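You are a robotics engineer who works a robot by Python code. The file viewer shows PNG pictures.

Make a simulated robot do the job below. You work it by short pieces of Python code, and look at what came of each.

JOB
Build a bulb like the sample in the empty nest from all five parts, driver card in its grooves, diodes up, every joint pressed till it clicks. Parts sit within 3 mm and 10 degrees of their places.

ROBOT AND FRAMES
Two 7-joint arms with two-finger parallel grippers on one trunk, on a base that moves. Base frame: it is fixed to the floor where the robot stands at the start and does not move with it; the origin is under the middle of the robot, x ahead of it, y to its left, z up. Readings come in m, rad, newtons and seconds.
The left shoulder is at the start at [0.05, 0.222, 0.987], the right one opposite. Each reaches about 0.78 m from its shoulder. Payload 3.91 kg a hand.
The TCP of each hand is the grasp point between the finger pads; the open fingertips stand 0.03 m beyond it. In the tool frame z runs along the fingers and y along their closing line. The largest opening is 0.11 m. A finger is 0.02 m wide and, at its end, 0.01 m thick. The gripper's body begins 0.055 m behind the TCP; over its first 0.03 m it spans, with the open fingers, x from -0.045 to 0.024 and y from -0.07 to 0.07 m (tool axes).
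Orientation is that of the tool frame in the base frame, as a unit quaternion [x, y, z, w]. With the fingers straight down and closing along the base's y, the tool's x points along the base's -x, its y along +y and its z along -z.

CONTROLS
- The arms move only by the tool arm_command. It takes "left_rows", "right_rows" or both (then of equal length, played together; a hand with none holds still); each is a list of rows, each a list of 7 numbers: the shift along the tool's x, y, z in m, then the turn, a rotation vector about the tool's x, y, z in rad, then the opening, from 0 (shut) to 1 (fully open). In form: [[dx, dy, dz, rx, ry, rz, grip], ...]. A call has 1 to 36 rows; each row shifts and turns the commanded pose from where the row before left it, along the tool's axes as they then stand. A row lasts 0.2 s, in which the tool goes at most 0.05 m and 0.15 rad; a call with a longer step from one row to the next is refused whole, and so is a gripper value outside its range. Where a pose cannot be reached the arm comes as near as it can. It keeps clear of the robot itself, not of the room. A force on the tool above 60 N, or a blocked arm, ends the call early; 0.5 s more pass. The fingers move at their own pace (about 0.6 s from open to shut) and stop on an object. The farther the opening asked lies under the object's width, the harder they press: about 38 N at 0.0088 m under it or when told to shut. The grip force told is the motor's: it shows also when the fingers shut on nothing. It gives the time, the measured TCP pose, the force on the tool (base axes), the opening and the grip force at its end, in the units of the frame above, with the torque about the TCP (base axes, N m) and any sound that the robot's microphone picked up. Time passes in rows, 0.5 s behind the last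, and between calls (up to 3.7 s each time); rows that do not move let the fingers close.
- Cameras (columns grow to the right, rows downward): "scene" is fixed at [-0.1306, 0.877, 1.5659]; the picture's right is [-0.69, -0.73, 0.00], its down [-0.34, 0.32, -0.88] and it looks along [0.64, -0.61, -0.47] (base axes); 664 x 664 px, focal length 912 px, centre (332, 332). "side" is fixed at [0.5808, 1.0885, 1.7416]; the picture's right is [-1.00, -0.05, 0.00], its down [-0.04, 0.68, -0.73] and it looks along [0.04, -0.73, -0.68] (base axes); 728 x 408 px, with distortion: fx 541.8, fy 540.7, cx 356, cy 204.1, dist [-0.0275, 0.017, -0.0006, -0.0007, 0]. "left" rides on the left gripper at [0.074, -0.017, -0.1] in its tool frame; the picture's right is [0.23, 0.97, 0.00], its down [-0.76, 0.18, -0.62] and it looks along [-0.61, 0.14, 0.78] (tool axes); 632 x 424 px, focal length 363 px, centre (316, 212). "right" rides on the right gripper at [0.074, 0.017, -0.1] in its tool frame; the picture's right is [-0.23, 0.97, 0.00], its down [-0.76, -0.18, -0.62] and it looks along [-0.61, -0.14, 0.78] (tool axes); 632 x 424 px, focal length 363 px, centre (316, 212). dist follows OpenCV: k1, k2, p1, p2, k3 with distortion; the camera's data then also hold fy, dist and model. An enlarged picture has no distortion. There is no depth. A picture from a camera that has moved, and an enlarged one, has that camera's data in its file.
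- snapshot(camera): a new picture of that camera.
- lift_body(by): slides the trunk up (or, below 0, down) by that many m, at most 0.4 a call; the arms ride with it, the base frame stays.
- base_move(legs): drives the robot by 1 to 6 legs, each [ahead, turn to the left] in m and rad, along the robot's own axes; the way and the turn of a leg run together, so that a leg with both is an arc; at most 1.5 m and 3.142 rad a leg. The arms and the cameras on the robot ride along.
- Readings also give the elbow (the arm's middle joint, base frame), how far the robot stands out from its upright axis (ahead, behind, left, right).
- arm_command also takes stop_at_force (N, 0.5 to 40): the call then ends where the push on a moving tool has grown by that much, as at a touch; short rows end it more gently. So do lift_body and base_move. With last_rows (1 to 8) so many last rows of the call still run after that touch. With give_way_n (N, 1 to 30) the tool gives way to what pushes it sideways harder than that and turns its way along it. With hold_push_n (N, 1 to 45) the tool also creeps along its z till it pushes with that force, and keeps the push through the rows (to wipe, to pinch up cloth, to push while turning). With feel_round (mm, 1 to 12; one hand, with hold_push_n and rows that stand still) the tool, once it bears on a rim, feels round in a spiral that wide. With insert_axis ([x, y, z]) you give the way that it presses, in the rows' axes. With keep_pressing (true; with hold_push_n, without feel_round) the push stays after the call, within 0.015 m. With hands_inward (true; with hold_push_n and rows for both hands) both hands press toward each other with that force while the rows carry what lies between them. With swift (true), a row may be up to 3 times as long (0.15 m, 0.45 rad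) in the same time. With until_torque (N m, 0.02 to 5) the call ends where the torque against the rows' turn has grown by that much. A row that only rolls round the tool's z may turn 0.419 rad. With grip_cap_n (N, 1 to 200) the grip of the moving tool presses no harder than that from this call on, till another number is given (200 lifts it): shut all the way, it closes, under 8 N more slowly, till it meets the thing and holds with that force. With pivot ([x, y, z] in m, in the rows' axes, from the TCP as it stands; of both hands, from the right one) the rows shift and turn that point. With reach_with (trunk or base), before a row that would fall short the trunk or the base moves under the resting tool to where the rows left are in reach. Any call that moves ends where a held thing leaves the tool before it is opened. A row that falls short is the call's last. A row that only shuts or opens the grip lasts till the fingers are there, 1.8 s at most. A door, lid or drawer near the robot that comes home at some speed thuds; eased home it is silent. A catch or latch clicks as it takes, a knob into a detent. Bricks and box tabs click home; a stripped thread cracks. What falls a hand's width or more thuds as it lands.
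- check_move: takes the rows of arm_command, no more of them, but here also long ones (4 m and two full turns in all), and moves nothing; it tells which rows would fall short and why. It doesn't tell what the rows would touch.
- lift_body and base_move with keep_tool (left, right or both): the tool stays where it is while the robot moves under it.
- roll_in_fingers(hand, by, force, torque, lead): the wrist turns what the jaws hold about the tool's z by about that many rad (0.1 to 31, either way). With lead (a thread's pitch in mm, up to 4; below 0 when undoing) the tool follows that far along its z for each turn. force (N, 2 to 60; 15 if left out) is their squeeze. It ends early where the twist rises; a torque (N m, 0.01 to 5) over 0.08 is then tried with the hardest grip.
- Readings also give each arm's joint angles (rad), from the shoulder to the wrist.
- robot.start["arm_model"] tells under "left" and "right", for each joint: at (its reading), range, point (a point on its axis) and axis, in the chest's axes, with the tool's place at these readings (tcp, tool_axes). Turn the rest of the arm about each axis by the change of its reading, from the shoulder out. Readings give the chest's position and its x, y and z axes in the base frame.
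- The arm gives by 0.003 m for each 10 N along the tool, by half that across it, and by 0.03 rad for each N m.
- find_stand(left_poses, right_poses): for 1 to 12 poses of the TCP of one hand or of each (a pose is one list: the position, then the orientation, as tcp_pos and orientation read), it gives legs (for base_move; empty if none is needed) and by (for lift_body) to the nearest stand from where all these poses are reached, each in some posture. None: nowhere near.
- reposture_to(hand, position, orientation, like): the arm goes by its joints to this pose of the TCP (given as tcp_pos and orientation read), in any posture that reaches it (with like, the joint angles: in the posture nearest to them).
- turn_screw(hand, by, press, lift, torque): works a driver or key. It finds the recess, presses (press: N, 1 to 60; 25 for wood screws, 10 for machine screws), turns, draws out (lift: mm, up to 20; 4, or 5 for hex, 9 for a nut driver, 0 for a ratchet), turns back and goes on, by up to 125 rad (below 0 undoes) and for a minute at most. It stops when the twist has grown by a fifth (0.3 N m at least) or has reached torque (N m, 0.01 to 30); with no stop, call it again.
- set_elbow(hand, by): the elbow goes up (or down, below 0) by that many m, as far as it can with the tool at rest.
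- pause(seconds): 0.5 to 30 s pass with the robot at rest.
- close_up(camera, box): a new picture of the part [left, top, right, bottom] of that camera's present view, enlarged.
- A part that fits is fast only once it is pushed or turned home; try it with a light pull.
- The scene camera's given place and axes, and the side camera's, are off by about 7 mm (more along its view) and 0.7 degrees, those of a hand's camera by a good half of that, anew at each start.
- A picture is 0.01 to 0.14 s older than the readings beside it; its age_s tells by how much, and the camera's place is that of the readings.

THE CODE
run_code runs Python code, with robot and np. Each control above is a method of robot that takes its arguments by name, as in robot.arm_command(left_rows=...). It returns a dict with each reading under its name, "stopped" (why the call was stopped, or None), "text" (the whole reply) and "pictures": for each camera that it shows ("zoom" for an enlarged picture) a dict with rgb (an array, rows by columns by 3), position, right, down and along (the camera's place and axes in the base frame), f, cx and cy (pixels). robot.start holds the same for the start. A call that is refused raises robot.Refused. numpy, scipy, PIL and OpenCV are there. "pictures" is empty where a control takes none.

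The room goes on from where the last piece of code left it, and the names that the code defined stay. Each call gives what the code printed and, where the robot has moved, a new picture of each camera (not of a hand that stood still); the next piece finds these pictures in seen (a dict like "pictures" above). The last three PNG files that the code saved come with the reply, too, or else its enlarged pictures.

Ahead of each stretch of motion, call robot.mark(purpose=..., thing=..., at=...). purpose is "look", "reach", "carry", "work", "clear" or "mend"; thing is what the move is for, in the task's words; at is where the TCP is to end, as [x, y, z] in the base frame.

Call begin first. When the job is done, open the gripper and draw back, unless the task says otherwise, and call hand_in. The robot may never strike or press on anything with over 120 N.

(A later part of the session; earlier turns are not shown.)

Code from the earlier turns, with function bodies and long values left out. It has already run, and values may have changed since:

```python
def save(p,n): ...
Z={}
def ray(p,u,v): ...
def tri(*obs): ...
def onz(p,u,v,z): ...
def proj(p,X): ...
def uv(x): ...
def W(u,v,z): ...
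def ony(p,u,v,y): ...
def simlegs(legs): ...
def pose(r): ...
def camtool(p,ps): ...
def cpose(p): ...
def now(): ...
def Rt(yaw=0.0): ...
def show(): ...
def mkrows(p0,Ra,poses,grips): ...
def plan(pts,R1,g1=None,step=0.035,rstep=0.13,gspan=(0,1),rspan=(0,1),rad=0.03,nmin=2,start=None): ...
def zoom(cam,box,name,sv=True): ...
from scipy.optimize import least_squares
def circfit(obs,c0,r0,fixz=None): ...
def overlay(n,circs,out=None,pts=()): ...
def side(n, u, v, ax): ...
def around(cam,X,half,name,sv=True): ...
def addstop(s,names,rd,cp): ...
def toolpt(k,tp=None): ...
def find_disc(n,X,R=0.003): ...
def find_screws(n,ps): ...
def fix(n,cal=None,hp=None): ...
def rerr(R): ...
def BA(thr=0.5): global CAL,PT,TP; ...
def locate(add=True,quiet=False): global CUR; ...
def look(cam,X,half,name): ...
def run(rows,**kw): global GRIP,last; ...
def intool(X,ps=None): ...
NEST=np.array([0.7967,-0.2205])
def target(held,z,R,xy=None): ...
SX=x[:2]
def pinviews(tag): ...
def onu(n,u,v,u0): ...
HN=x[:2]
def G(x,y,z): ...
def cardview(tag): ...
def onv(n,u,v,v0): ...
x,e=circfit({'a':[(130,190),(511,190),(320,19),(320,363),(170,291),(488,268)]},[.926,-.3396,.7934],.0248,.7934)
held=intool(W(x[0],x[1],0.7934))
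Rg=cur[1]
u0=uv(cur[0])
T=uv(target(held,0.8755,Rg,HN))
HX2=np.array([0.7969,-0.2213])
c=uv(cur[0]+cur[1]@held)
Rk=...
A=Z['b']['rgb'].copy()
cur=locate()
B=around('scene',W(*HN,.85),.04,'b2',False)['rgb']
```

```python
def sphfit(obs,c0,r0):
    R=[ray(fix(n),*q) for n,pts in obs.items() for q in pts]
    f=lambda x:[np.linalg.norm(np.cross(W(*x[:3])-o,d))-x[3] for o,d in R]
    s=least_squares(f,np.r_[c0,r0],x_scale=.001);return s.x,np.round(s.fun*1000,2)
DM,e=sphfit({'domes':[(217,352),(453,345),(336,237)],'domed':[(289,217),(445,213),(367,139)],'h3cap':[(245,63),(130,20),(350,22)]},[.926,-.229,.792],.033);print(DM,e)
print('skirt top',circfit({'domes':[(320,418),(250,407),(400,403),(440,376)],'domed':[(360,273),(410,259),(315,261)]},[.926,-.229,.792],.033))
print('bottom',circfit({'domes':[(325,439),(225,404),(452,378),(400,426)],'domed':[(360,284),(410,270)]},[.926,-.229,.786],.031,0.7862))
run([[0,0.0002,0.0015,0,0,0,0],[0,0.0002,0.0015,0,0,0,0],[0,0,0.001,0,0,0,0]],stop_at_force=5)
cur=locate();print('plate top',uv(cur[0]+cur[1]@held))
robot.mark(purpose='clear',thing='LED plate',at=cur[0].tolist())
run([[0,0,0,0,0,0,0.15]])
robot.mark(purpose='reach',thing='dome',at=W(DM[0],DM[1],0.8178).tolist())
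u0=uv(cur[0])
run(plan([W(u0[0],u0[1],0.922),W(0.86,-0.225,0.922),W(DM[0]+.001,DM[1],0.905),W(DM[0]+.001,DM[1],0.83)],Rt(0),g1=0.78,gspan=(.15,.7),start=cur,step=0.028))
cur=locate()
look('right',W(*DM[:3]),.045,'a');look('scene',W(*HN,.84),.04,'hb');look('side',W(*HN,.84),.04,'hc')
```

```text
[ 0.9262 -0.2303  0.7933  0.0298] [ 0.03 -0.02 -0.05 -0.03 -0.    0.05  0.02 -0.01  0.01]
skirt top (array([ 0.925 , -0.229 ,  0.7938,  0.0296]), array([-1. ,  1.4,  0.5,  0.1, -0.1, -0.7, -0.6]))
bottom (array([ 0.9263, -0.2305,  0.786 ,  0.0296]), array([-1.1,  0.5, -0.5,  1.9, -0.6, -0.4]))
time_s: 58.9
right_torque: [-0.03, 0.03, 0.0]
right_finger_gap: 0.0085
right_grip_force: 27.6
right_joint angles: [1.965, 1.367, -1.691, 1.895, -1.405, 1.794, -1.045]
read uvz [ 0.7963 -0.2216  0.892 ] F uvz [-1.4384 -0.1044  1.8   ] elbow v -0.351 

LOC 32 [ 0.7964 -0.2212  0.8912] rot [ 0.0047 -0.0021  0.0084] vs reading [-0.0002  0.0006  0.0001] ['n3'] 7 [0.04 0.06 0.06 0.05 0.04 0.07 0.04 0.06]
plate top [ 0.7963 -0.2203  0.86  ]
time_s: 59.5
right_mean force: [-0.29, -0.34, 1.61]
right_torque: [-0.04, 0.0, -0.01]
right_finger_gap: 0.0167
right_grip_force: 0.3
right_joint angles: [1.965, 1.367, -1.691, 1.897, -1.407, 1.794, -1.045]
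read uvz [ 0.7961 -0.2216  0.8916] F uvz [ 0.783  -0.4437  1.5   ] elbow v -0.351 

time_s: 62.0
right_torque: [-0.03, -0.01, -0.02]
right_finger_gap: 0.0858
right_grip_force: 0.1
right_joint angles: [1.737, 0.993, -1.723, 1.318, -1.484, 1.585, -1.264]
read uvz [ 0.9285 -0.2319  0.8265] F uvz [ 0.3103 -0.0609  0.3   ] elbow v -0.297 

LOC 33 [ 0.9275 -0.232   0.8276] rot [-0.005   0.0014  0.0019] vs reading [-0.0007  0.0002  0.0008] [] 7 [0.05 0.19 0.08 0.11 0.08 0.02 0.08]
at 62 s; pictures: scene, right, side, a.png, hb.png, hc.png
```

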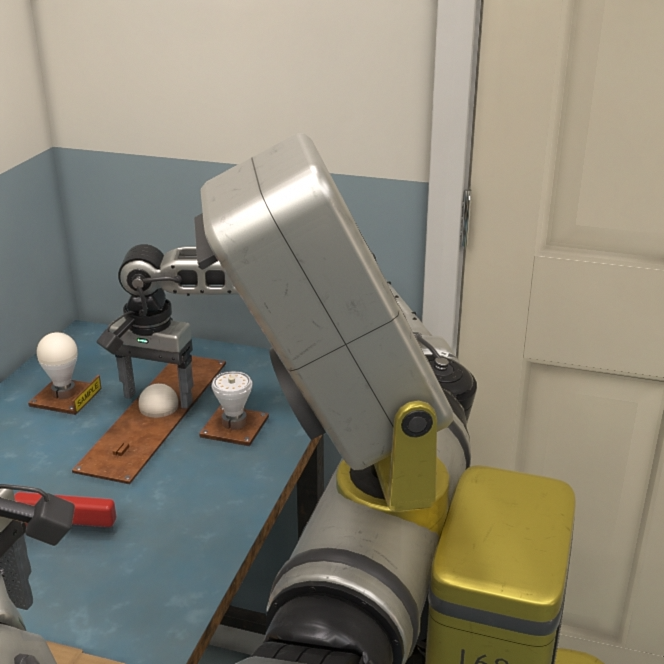

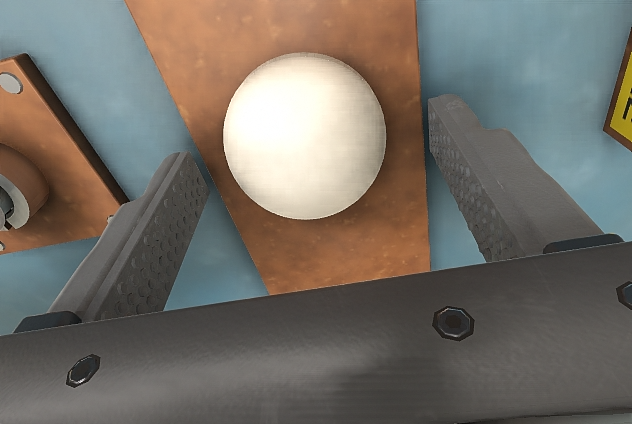

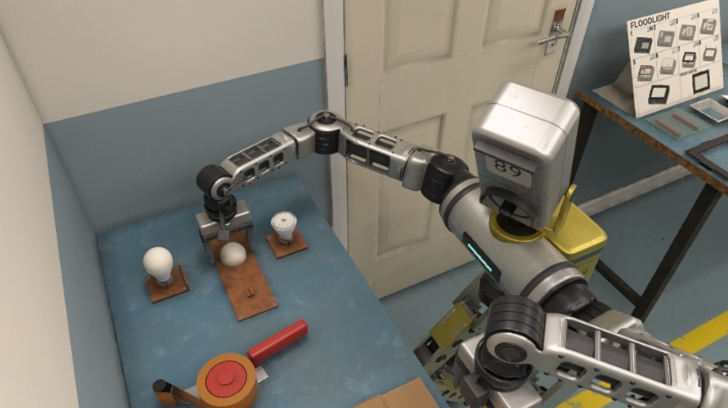

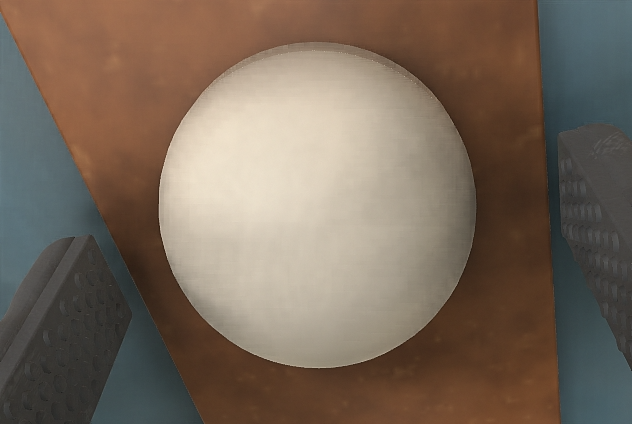

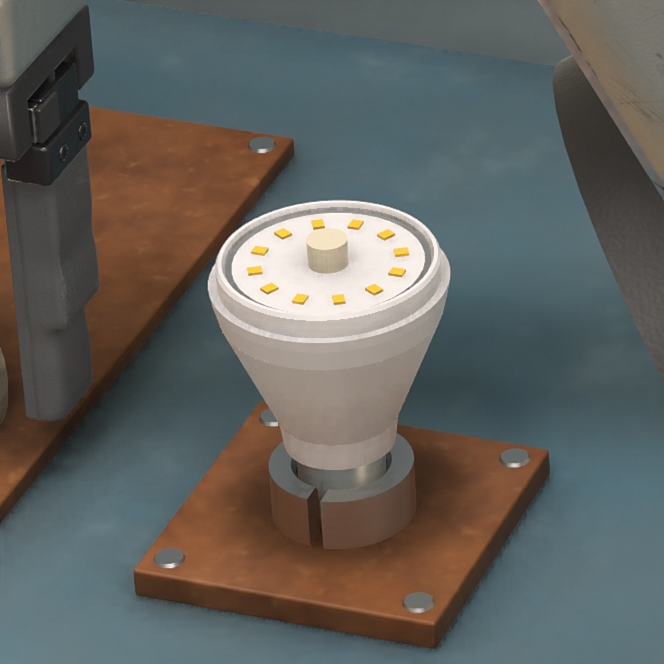

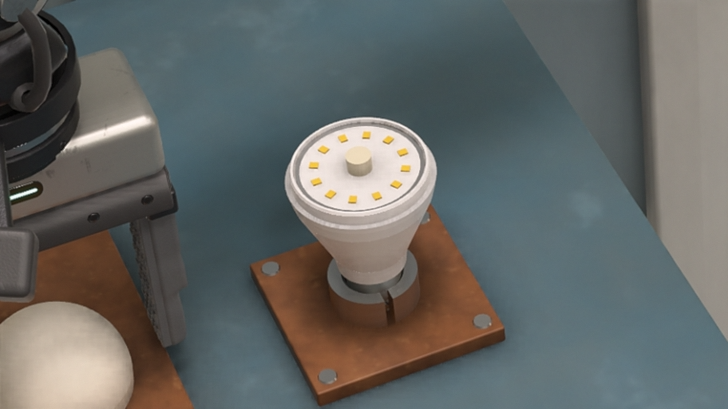

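```python
x,e=circfit({'hb':[(216,266),(441,256),(337,201),(320,321)],'hc':[(290,173),(427,161),(362,117),(354,217)]},[.797,-.22,.861],.027);print('rim in nest',x,e)
k,e=tri((fix('hb'),327,240),(fix('hc'),358.5,156.5));print('knob',uv(k),e)
run(plan([W(DM[0],DM[1],0.818)],Rt(0),g1=0.66,start=cur,nmin=3),stop_at_force=3)
cur=locate();d=intool(W(*DM[:3]));print('dome in tool',d)
dz=np.clip(cur[0][2]-0.8178,-0.0015,0.0015)
rows=[[0,0,0,0,0,0,0.0]]
if abs(d[1])>0.0015 or abs(dz)>0.0009:rows=[[0,float(d[1]),float(dz),0,0,0,0.6]]+rows
run(rows,grip_cap_n=25)
cur=locate()
look('right',W(*DM[:3]),.04,'a');look('scene',W(*DM[:3]),.04,'b');look('side',W(*DM[:3]),.04,'c')
```

```text
rim in nest [ 0.7968 -0.221   0.8606  0.0272] [ 0.1  0.1  1.3  1.1 -1.9 -2.   1.   1.2]
knob [ 0.7965 -0.2201  0.8666] [np.float64(0.00016661970832020846), np.float64(0.0001666197083203537)]
time_s: 63.0
right_torque: [0.0, 0.01, -0.04]
right_finger_gap: 0.0726
right_grip_force: 0.0
right_joint angles: [1.717, 0.997, -1.723, 1.323, -1.482, 1.566, -1.253]
read uvz [ 0.9285 -0.2303  0.8184] F uvz [-0.1508  0.5452  0.3   ] elbow v -0.302 

LOC 34 [ 0.9265 -0.2303  0.8187] rot [ 0.0049  0.003  -0.0085] vs reading [-0.0017  0.0005  0.0006] [] 6 [0.05 0.04 0.03 0.05 0.06 0.04]
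dome in tool [-0.0001 -0.0002  0.0254]
time_s: 64.2
right_torque: [0.0, 0.0, -0.01]
right_finger_gap: 0.0587
right_grip_force: 22.2
right_joint angles: [1.717, 0.998, -1.723, 1.326, -1.482, 1.564, -1.251]
read uvz [ 0.9262 -0.2308  0.8167] F uvz [-0.0377  0.1363 -0.5   ] elbow v -0.301 

LOC 35 [ 0.9261 -0.2305  0.8177] rot [ 0.0053  0.0033 -0.008 ] vs reading [-0.0005  0.0001  0.0011] [] 6 [0.12 0.03 0.03 0.07 0.03 0.06]
at 64 s; pictures: scene, right, side, a.png, b.png, c.png
```

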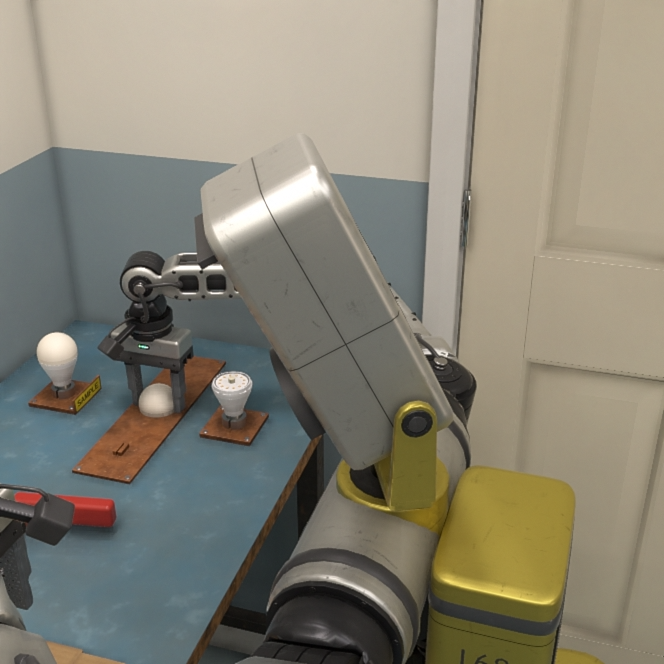

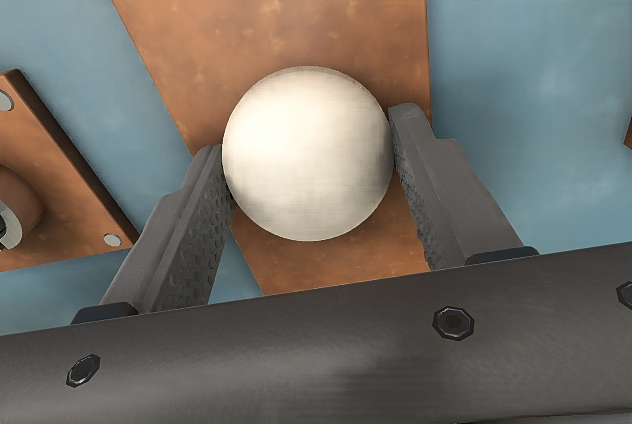

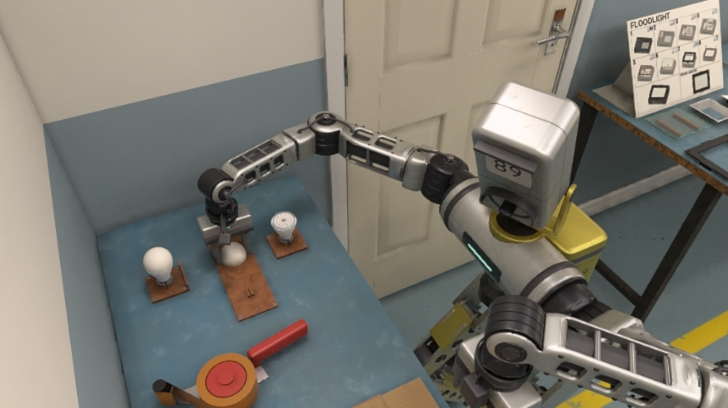

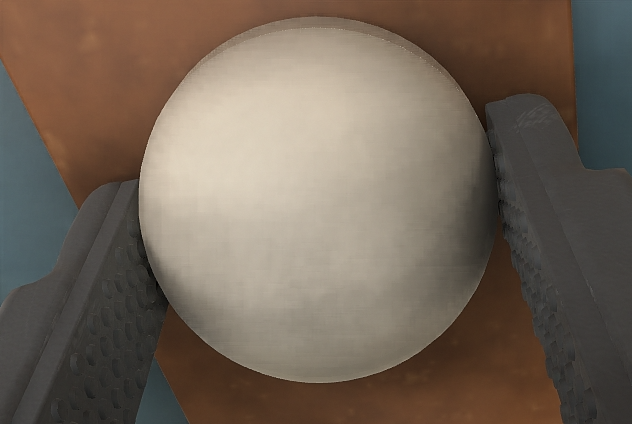

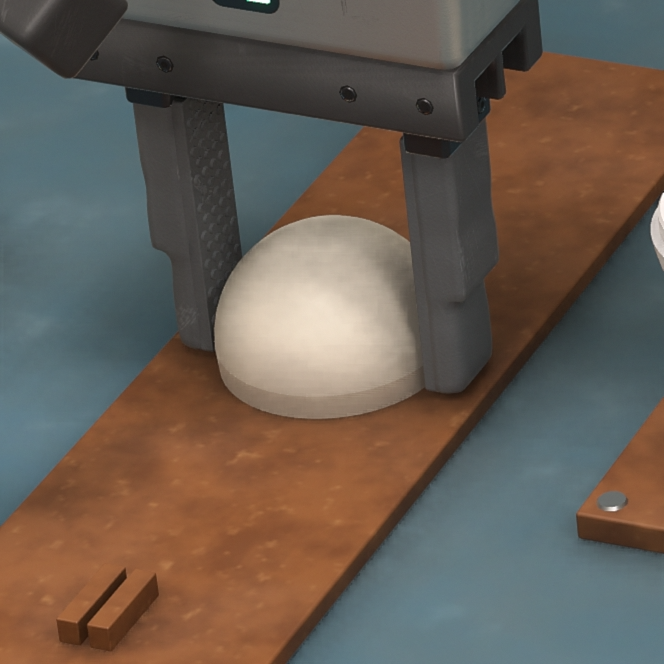

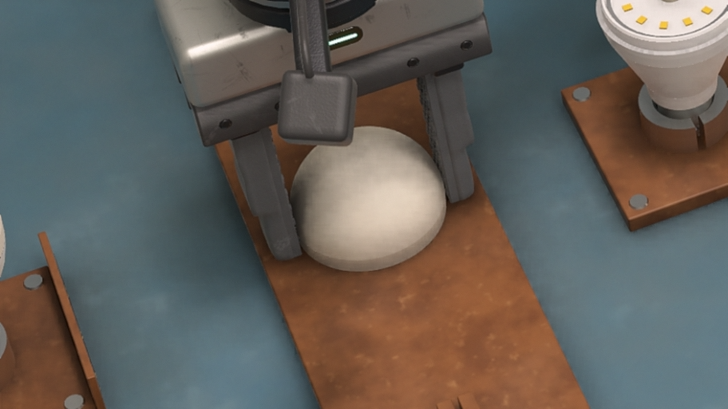

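```python
x,e=sphfit({'a':[(139,200),(498,200),(318,383),(190,326),(445,327)],'b':[(333,215),(215,330)],'c':[(372,126)]},DM[:3],.03);print(x,e)
heldc=intool(W(*x[:3]));held=intool(W(x[0],x[1],0.7862));print(heldc,held)
HN=np.array([0.7967,-0.2207]);Rg=cur[1];u0=uv(cur[0])
robot.mark(purpose='carry',thing='dome',at=target(held,0.856,Rg,HN).tolist())
T=uv(target(held,0.870,Rg,HN))
run(plan([W(u0[0],u0[1],0.92),W(T[0],T[1],0.92),W(*T)],Rg,start=cur,step=0.028,rad=0.035))
cur=locate();print('dome bottom',uv(cur[0]+cur[1]@held))
look('right',W(*HN,.875),.04,'a');look('scene',W(*HN,.86),.04,'b');look('side',W(*HN,.86),.04,'c')
```

```text
[ 0.926  -0.2298  0.7943  0.0295] [-0.    0.14  0.08 -0.18 -0.3  -0.01  0.    0.27]
[ 0.0005 -0.0001  0.0234] [ 0.0005 -0.0001  0.0315]
time_s: 66.7
right_torque: [-0.01, -0.03, 0.0]
right_finger_gap: 0.0587
right_grip_force: 21.2
right_joint angles: [1.951, 1.351, -1.646, 1.876, -1.393, 1.829, -1.028]
read uvz [ 0.7977 -0.2206  0.9015] F uvz [-0.4466  0.0232  0.1   ] elbow v -0.345 

LOC 36 [ 0.7976 -0.2206  0.9017] rot [ 0.0059  0.0049 -0.0069] vs reading [-0.      0.001   0.0009] ['n3'] 7 [0.05 0.17 0.13 0.13 0.1  0.1  0.06 0.15]
dome bottom [ 0.7974 -0.2199  0.8702]
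at 67 s; pictures: scene, right, side, a.png, b.png, c.png
```

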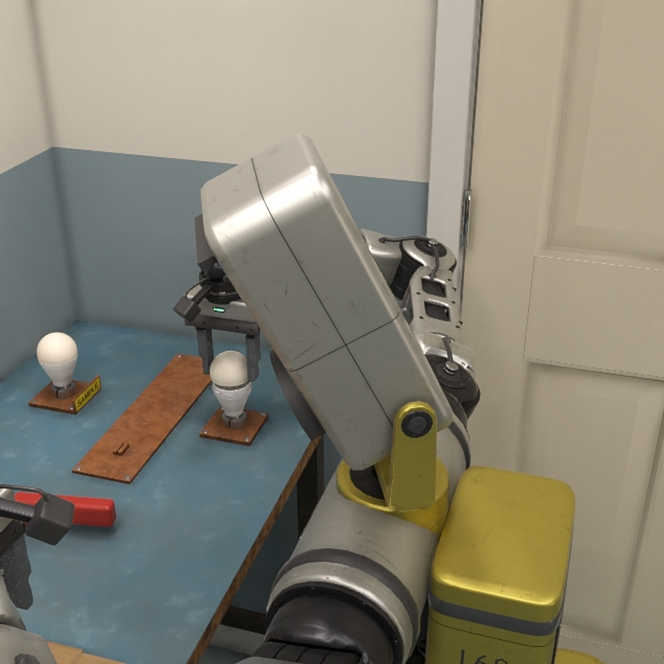

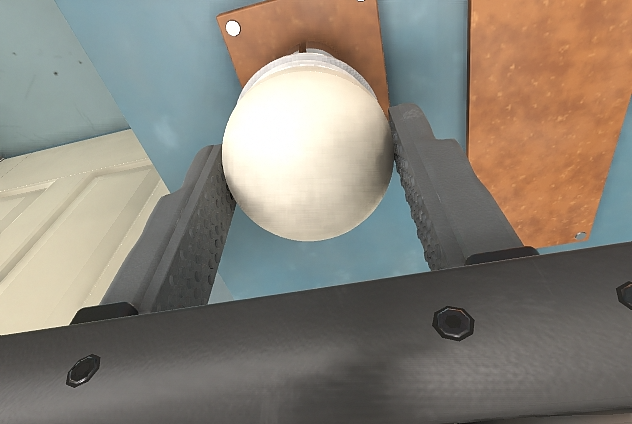

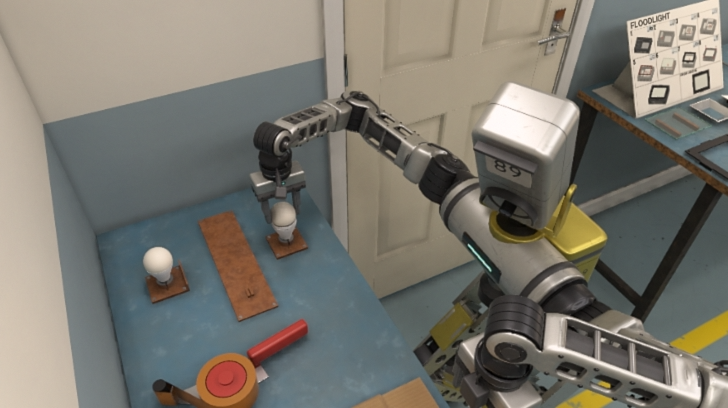

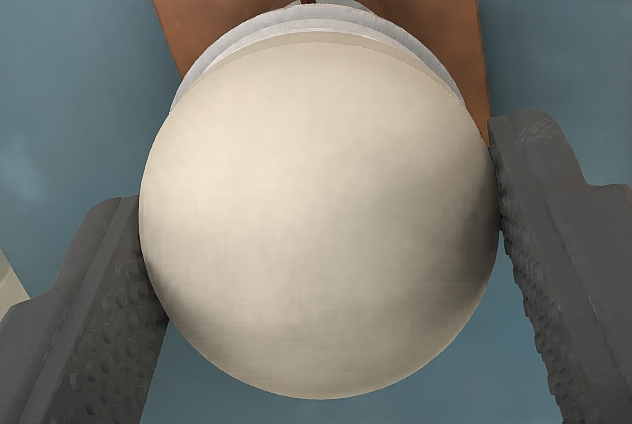

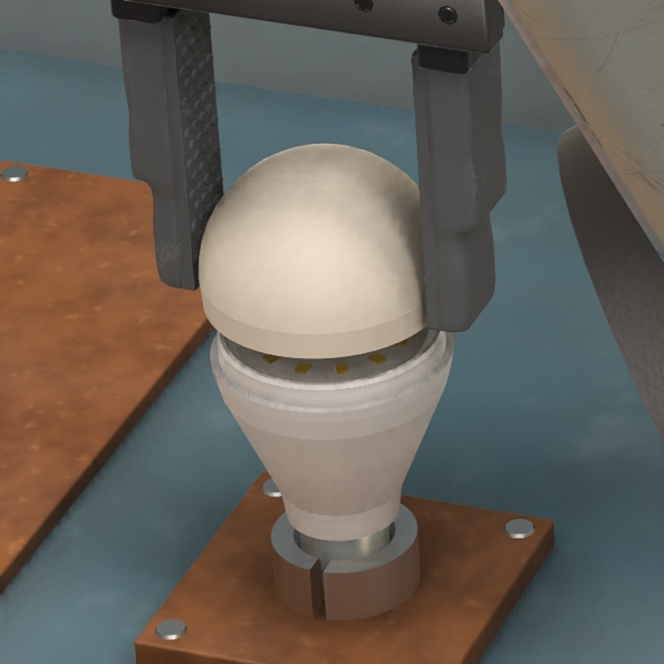

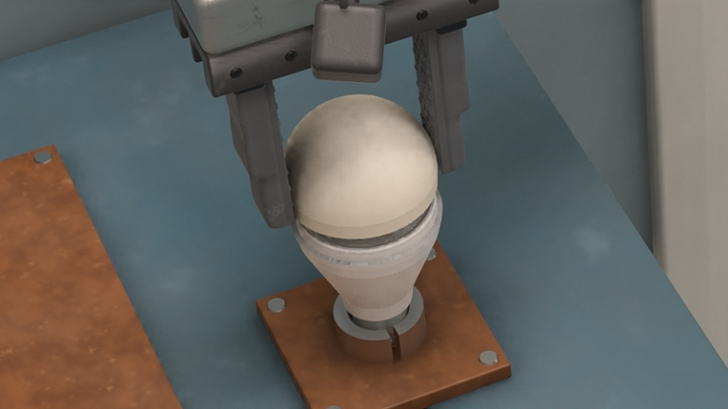

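```python
Rk=cur[1]
robot.mark(purpose='work',thing='dome',at=target(held,0.8556,Rk,HN).tolist())
ps=[(target(held,z,Rk,HN),Rk) for z in [0.867,0.864,0.8615,0.8595,0.8575,0.856,0.8545,0.853,0.8515,0.850]]
run(mkrows(*cur,ps,[0]*len(ps)),stop_at_force=10)
cur=locate();print('dome bottom',uv(cur[0]+cur[1]@held))
look('right',W(*HN,.865),.04,'a');look('scene',W(*HN,.85),.04,'b');look('side',W(*HN,.85),.04,'c')
```

```text
time_s: 69.5
right_torque: [-0.01, 0.02, -0.02]
right_finger_gap: 0.0587
right_grip_force: 22.0
right_joint angles: [1.918, 1.372, -1.651, 1.901, -1.415, 1.791, -1.03]
heard: snap
stopped in row 10 (right hand): the force on the tool changed by as much as was asked; the commanded pose now lies on the row's line, as far along as the tool got
read uvz [ 0.7967 -0.222   0.8855] F uvz [ 0.6844 -0.6177  2.3   ] elbow v -0.349 

LOC 37 [ 0.7961 -0.2211  0.8869] rot [ 0.0051 -0.0002 -0.0066] vs reading [-0.0002  0.0004  0.0005] ['n3'] 7 [0.03 0.1  0.1  0.07 0.06 0.09 0.05 0.06]
dome bottom [ 0.7961 -0.2204  0.8555]
at 69 s; pictures: scene, right, side, a.png, b.png, c.png
```

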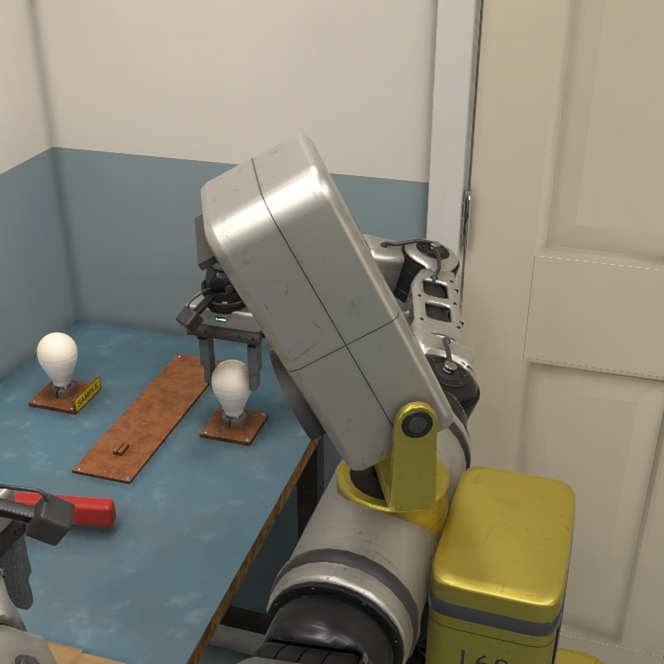

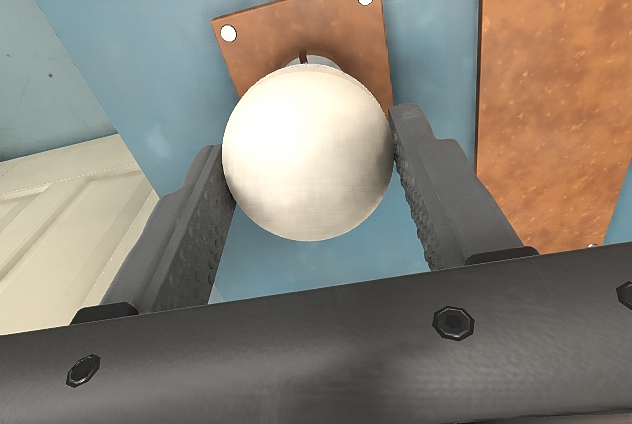

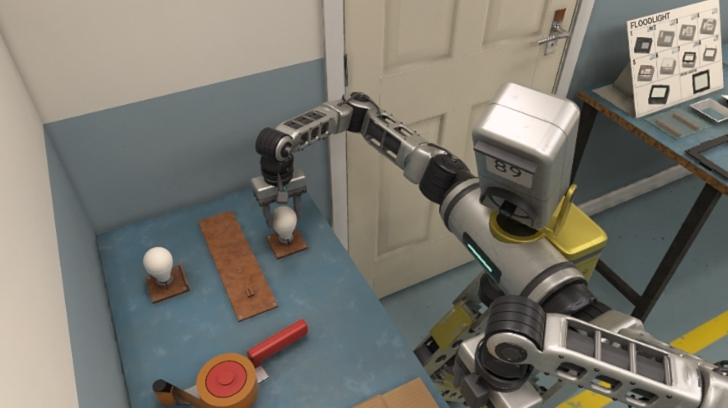

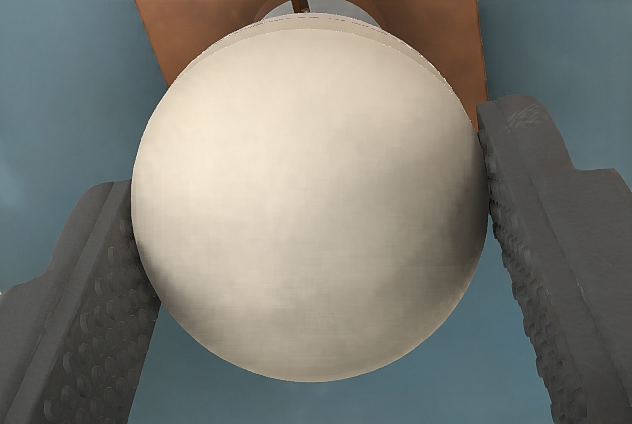

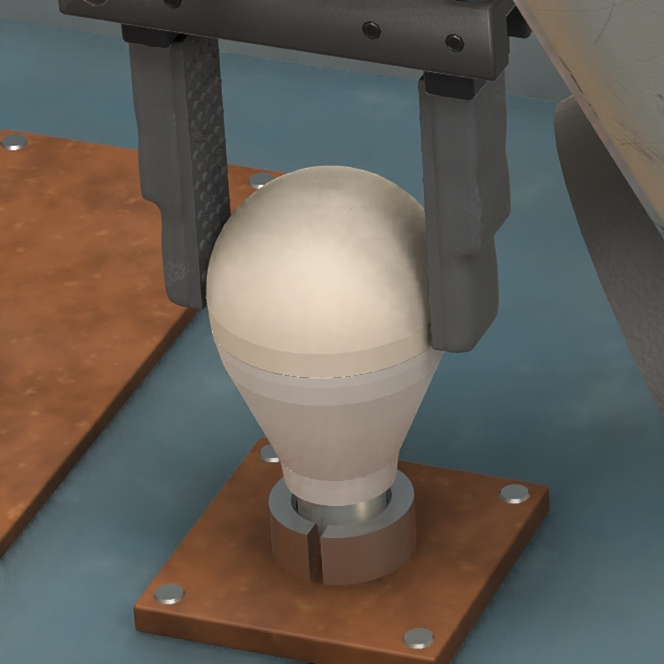

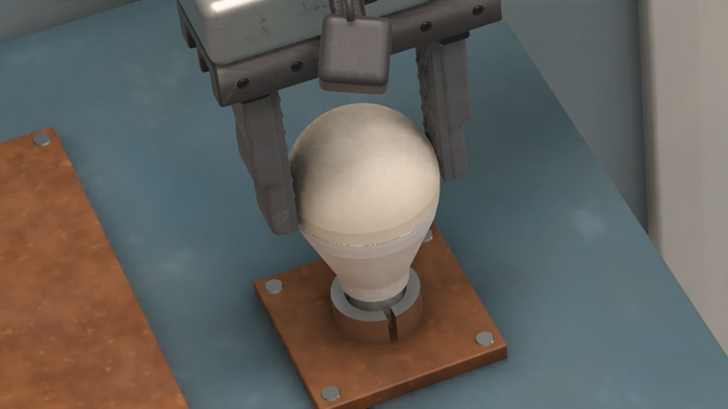

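```python
A=Z['b']['rgb'].copy();P0=pinviews('2')
robot.mark(purpose='work',thing='dome',at=(cur[0]+[0,0,.003]).tolist())
run([[0,0,-0.002,0,0,0,0]]*2,stop_at_force=6)
cur=locate();print('dome bottom',uv(cur[0]+cur[1]@held))
B=around('scene',W(*HN,.85),.04,'b2',False)['rgb']
save(np.hstack([A[:,130:560],B[:,130:560]]),'pull.png');save(np.vstack([P0,pinviews('3')]),'pin.png')
```

```text
time_s: 70.3
right_torque: [0.0, -0.01, 0.01]
right_finger_gap: 0.0587
right_grip_force: 21.7
right_joint angles: [1.923, 1.37, -1.646, 1.894, -1.41, 1.801, -1.033]
read uvz [ 0.7966 -0.2221  0.8894] F uvz [ 0.2494 -0.3712 -0.2   ] elbow v -0.349 

LOC 38 [ 0.7962 -0.2221  0.8901] rot [ 0.0082  0.0009 -0.0066] vs reading [-0.0007  0.0001  0.0011] ['n3'] 7 [0.06 0.1  0.05 0.07 0.07 0.07 0.04 0.08]
dome bottom [ 0.7962 -0.2214  0.8587]
at 70 s; pictures: scene, right, side, pull.png, pin.png
```

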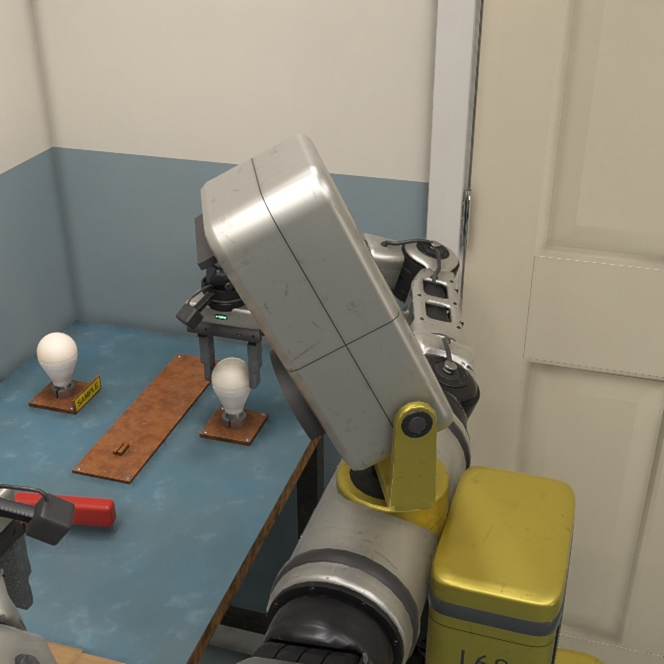

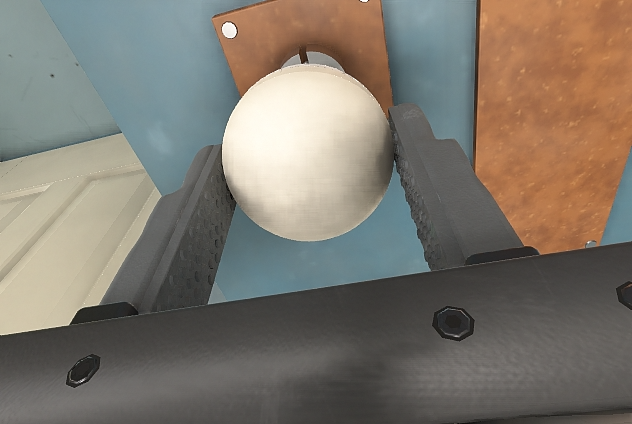

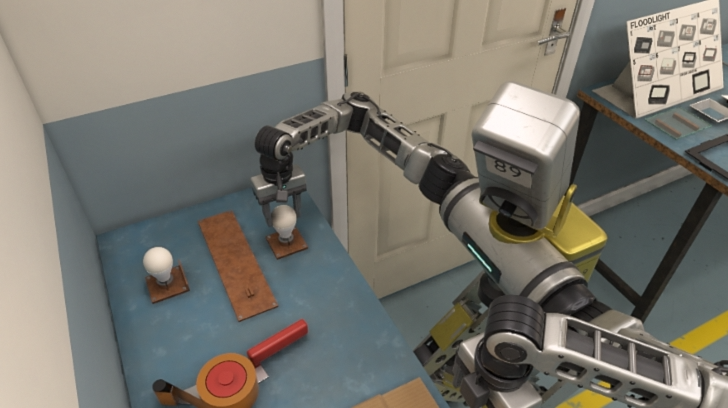

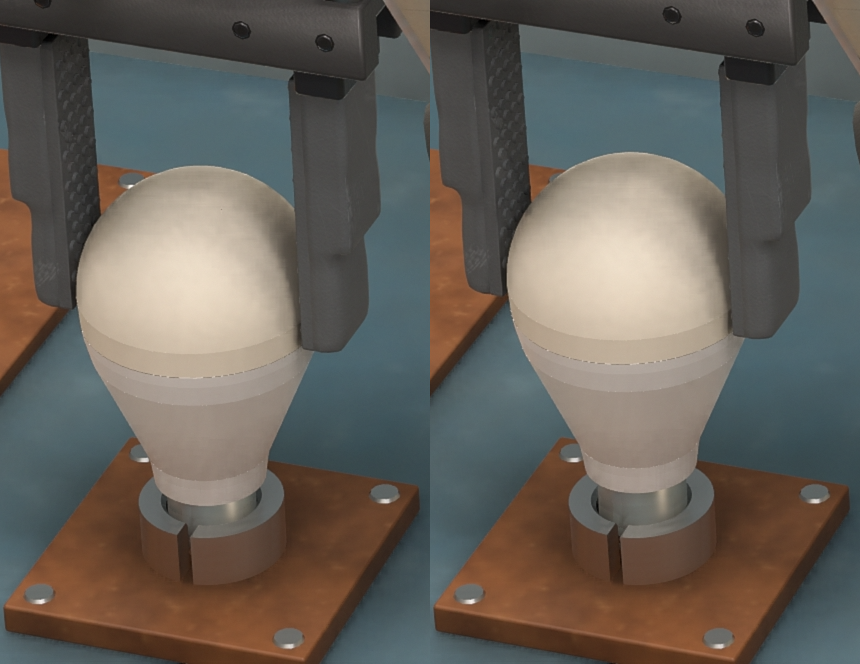

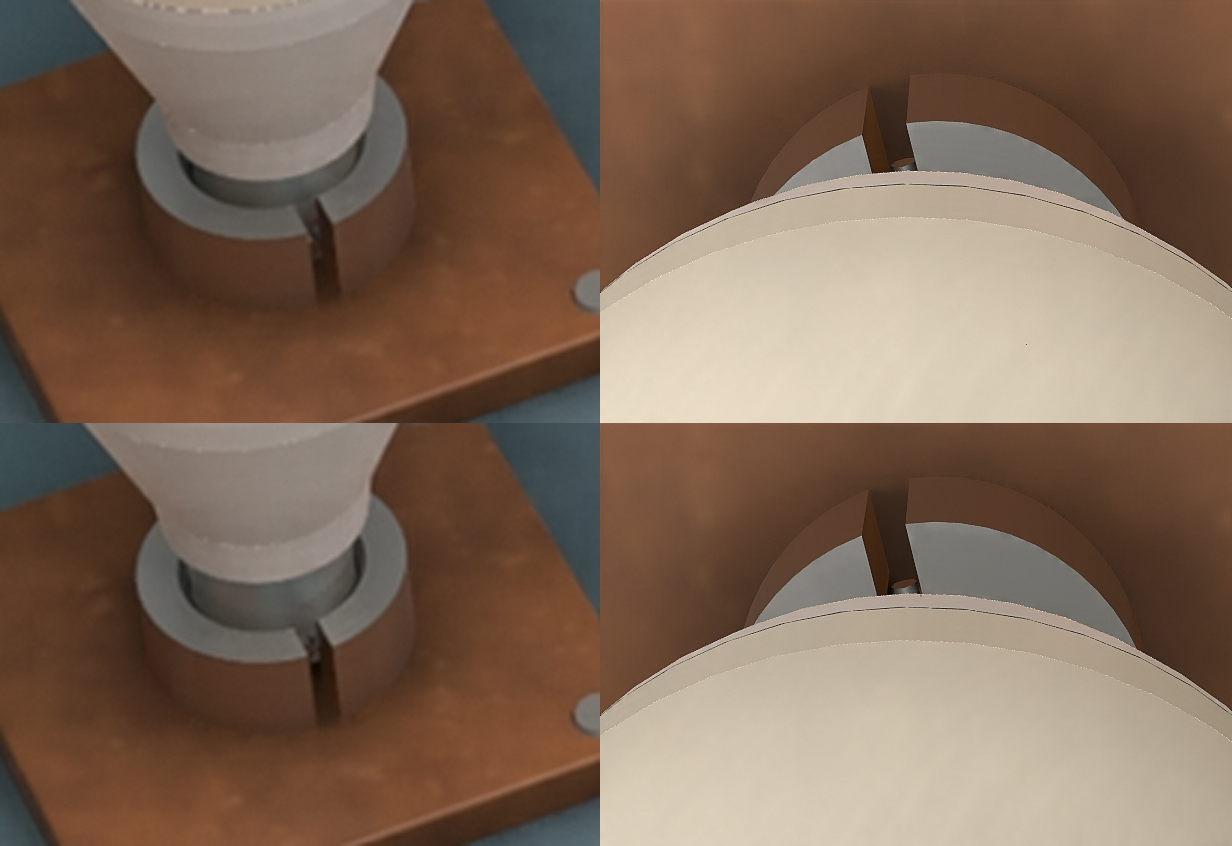

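```python
run([[0.0002,0,0.0015,0,0,0,0],[0.0002,0,0.0015,0,0,0,0],[0,0,0.001,0,0,0,0]],stop_at_force=5)
cur=locate();print('dome bottom',uv(cur[0]+cur[1]@held));u0=uv(cur[0])
robot.mark(purpose='clear',thing='bulb',at=W(u0[0],u0[1]+0.02,1.0).tolist())
run([[0,0,0,0,0,0,0.72]])
run(plan([W(u0[0],u0[1],0.95),W(u0[0],u0[1]+0.02,1.0)],cur[1],g1=1.0,start=cur,step=0.03))
cur=locate()
look('scene',W(*HN,.84),.04,'b');look('side',W(*HN,.84),.04,'c');look('scene',W(*SX,.84),.04,'sm');around('side',W(*SX,.84),.04,'smd',False);
```

```text
time_s: 71.3
right_torque: [-0.01, -0.03, -0.03]
right_finger_gap: 0.0587
right_grip_force: 22.0
right_joint angles: [1.916, 1.374, -1.648, 1.901, -1.415, 1.791, -1.031]
read uvz [ 0.7959 -0.2207  0.8864] F uvz [ 0.4118 -0.6931  1.8   ] elbow v -0.350 

LOC 39 [ 0.7957 -0.2219  0.8869] rot [ 0.0075 -0.0017 -0.007 ] vs reading [0.0001 0.0003 0.0004] ['n3'] 7 [0.07 0.16 0.14 0.12 0.09 0.12 0.08 0.12]
dome bottom [ 0.7957 -0.2211  0.8555]
time_s: 71.9
right_mean force: [0.34, 0.2, 0.68]
right_torque: [-0.02, -0.03, 0.01]
right_finger_gap: 0.0788
right_grip_force: 0.2
right_joint angles: [1.915, 1.375, -1.649, 1.902, -1.417, 1.789, -1.031]
read uvz [ 0.7951 -0.2214  0.8854] F uvz [0.  0.  0.4] elbow v -0.350 

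time_s: 73.6
right_torque: [0.01, -0.03, 0.01]
right_finger_gap: 0.1102
right_grip_force: 0.1
right_joint angles: [2.236, 1.199, -1.696, 1.74, -1.229, 2.011, -0.97]
read uvz [ 0.7965 -0.201   1.0005] F uvz [-0.6206  0.1218 -0.4   ] elbow v -0.332 

LOC 40 [ 0.796  -0.2014  0.9989] rot [ 0.0045 -0.0001 -0.0079] vs reading [-0.0006  0.0002 -0.0005] ['n3', 'b2'] 6 [0.18 0.09 0.18 0.35 0.17 0.09 0.15 0.08]
at 74 s; pictures: scene, right, side, b.png, c.png, sm.png
```

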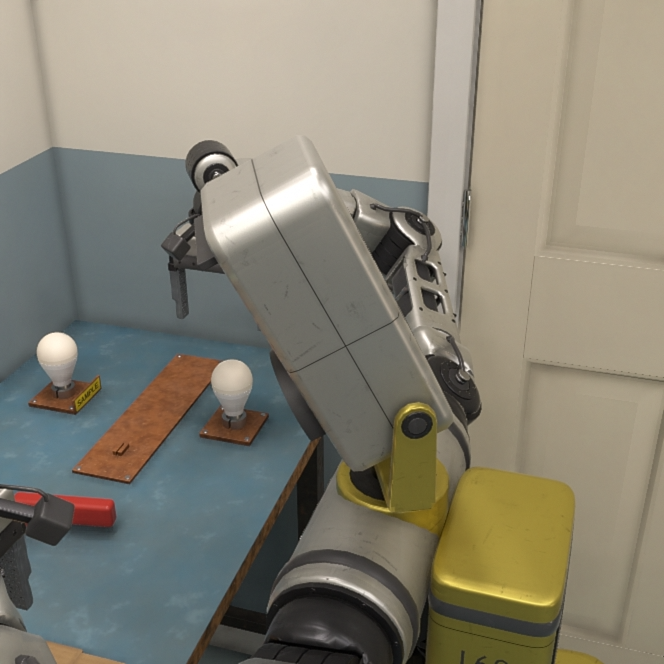

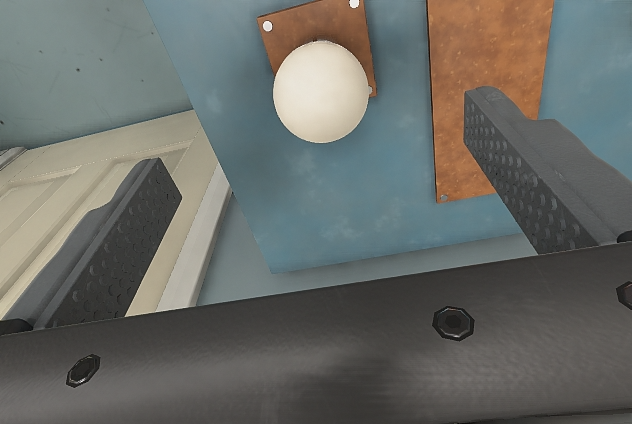

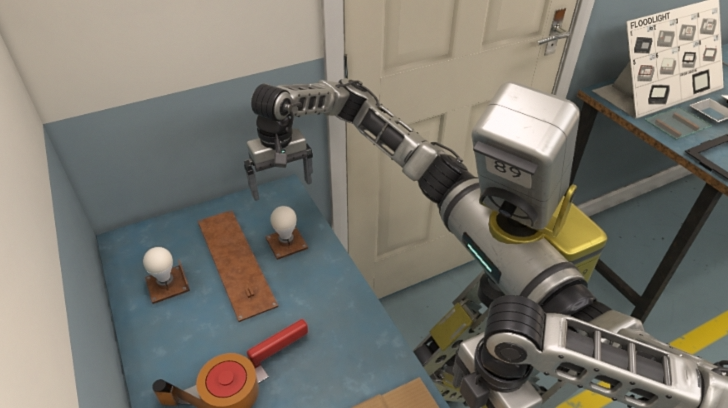

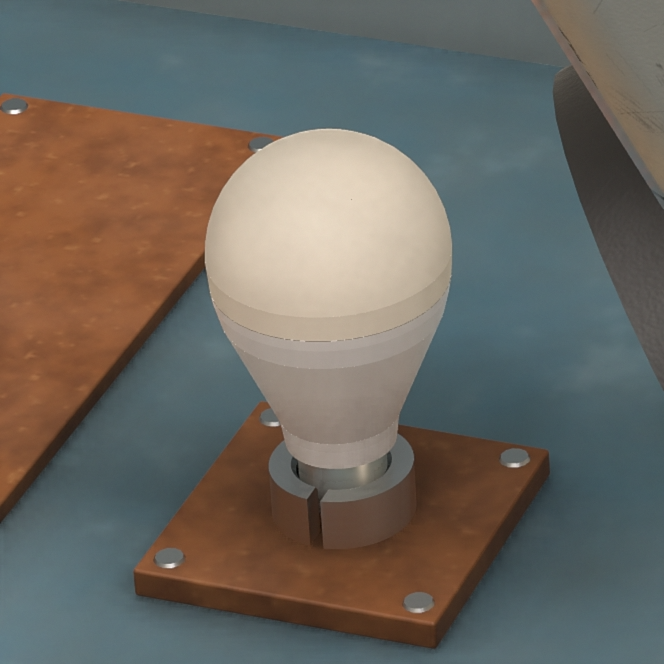

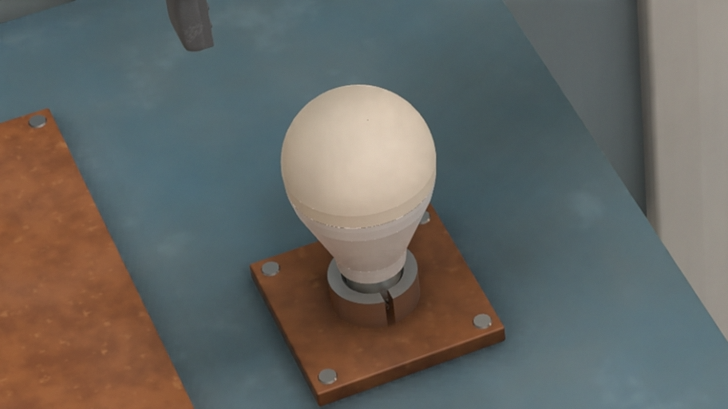

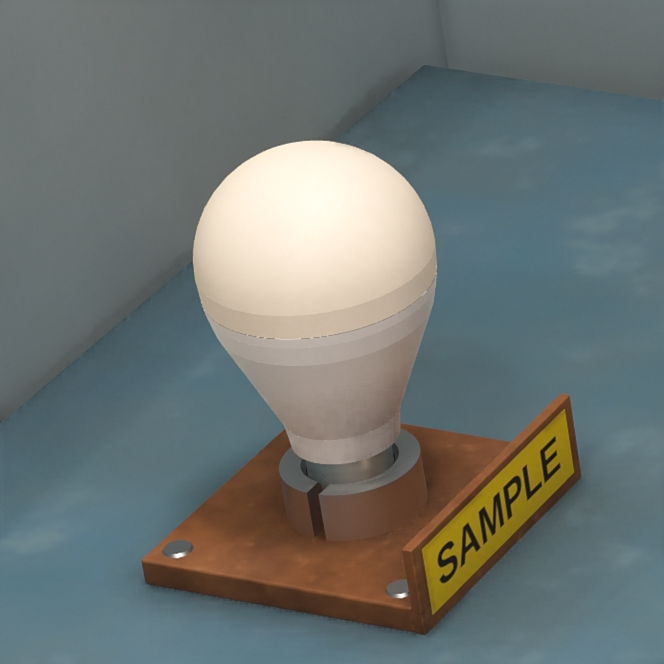

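```python
print('built',sphfit({'b':[(205,250),(452,250),(329,128)],'c':[(281,160),(437,160),(358,85)]},[*HN,.863],.03),'nest',NEST)
print('sample',sphfit({'sm':[(193,258),(437,258),(314,141)],'dC':[(203,128),(381,128),(292,42)]},[*SX,.863],.03))
print('sample nest',circfit({'sm':[(279,468),(420,455),(350,495),(300,487),(400,482)],'dC':[(283,243),(383,228),(325,271),(365,258)]},[*SX,.802],.018))
print('sample cap',side('sm',307,463,SX),side('sm',396,452,SX),'built cap',side('b',298,468,HN),side('b',388,462,HN))
```

```text
built (array([ 0.7964, -0.2205,  0.8632,  0.0299]), array([-0.11, -0.01,  0.17,  0.07,  0.07, -0.2 ])) nest [ 0.7967 -0.2205]
sample (array([ 1.0851, -0.2195,  0.8632,  0.0301]), array([-0.08, -0.1 , -0.03,  0.08,  0.08,  0.04]))
sample nest (array([ 1.085 , -0.2199,  0.8024,  0.0181]), array([ 0.9, -1.6,  0.3, -3.3,  3. ,  0.6, -0.3, -0.2,  1.6]))
sample cap [0.0116 0.803 ] [0.0109 0.8016] built cap [0.0109 0.8012] [0.0114 0.801 ]
at 74 s; pictures: none, as the robot has not moved
```

Request:
hand_in()

```text
Handed in.
```

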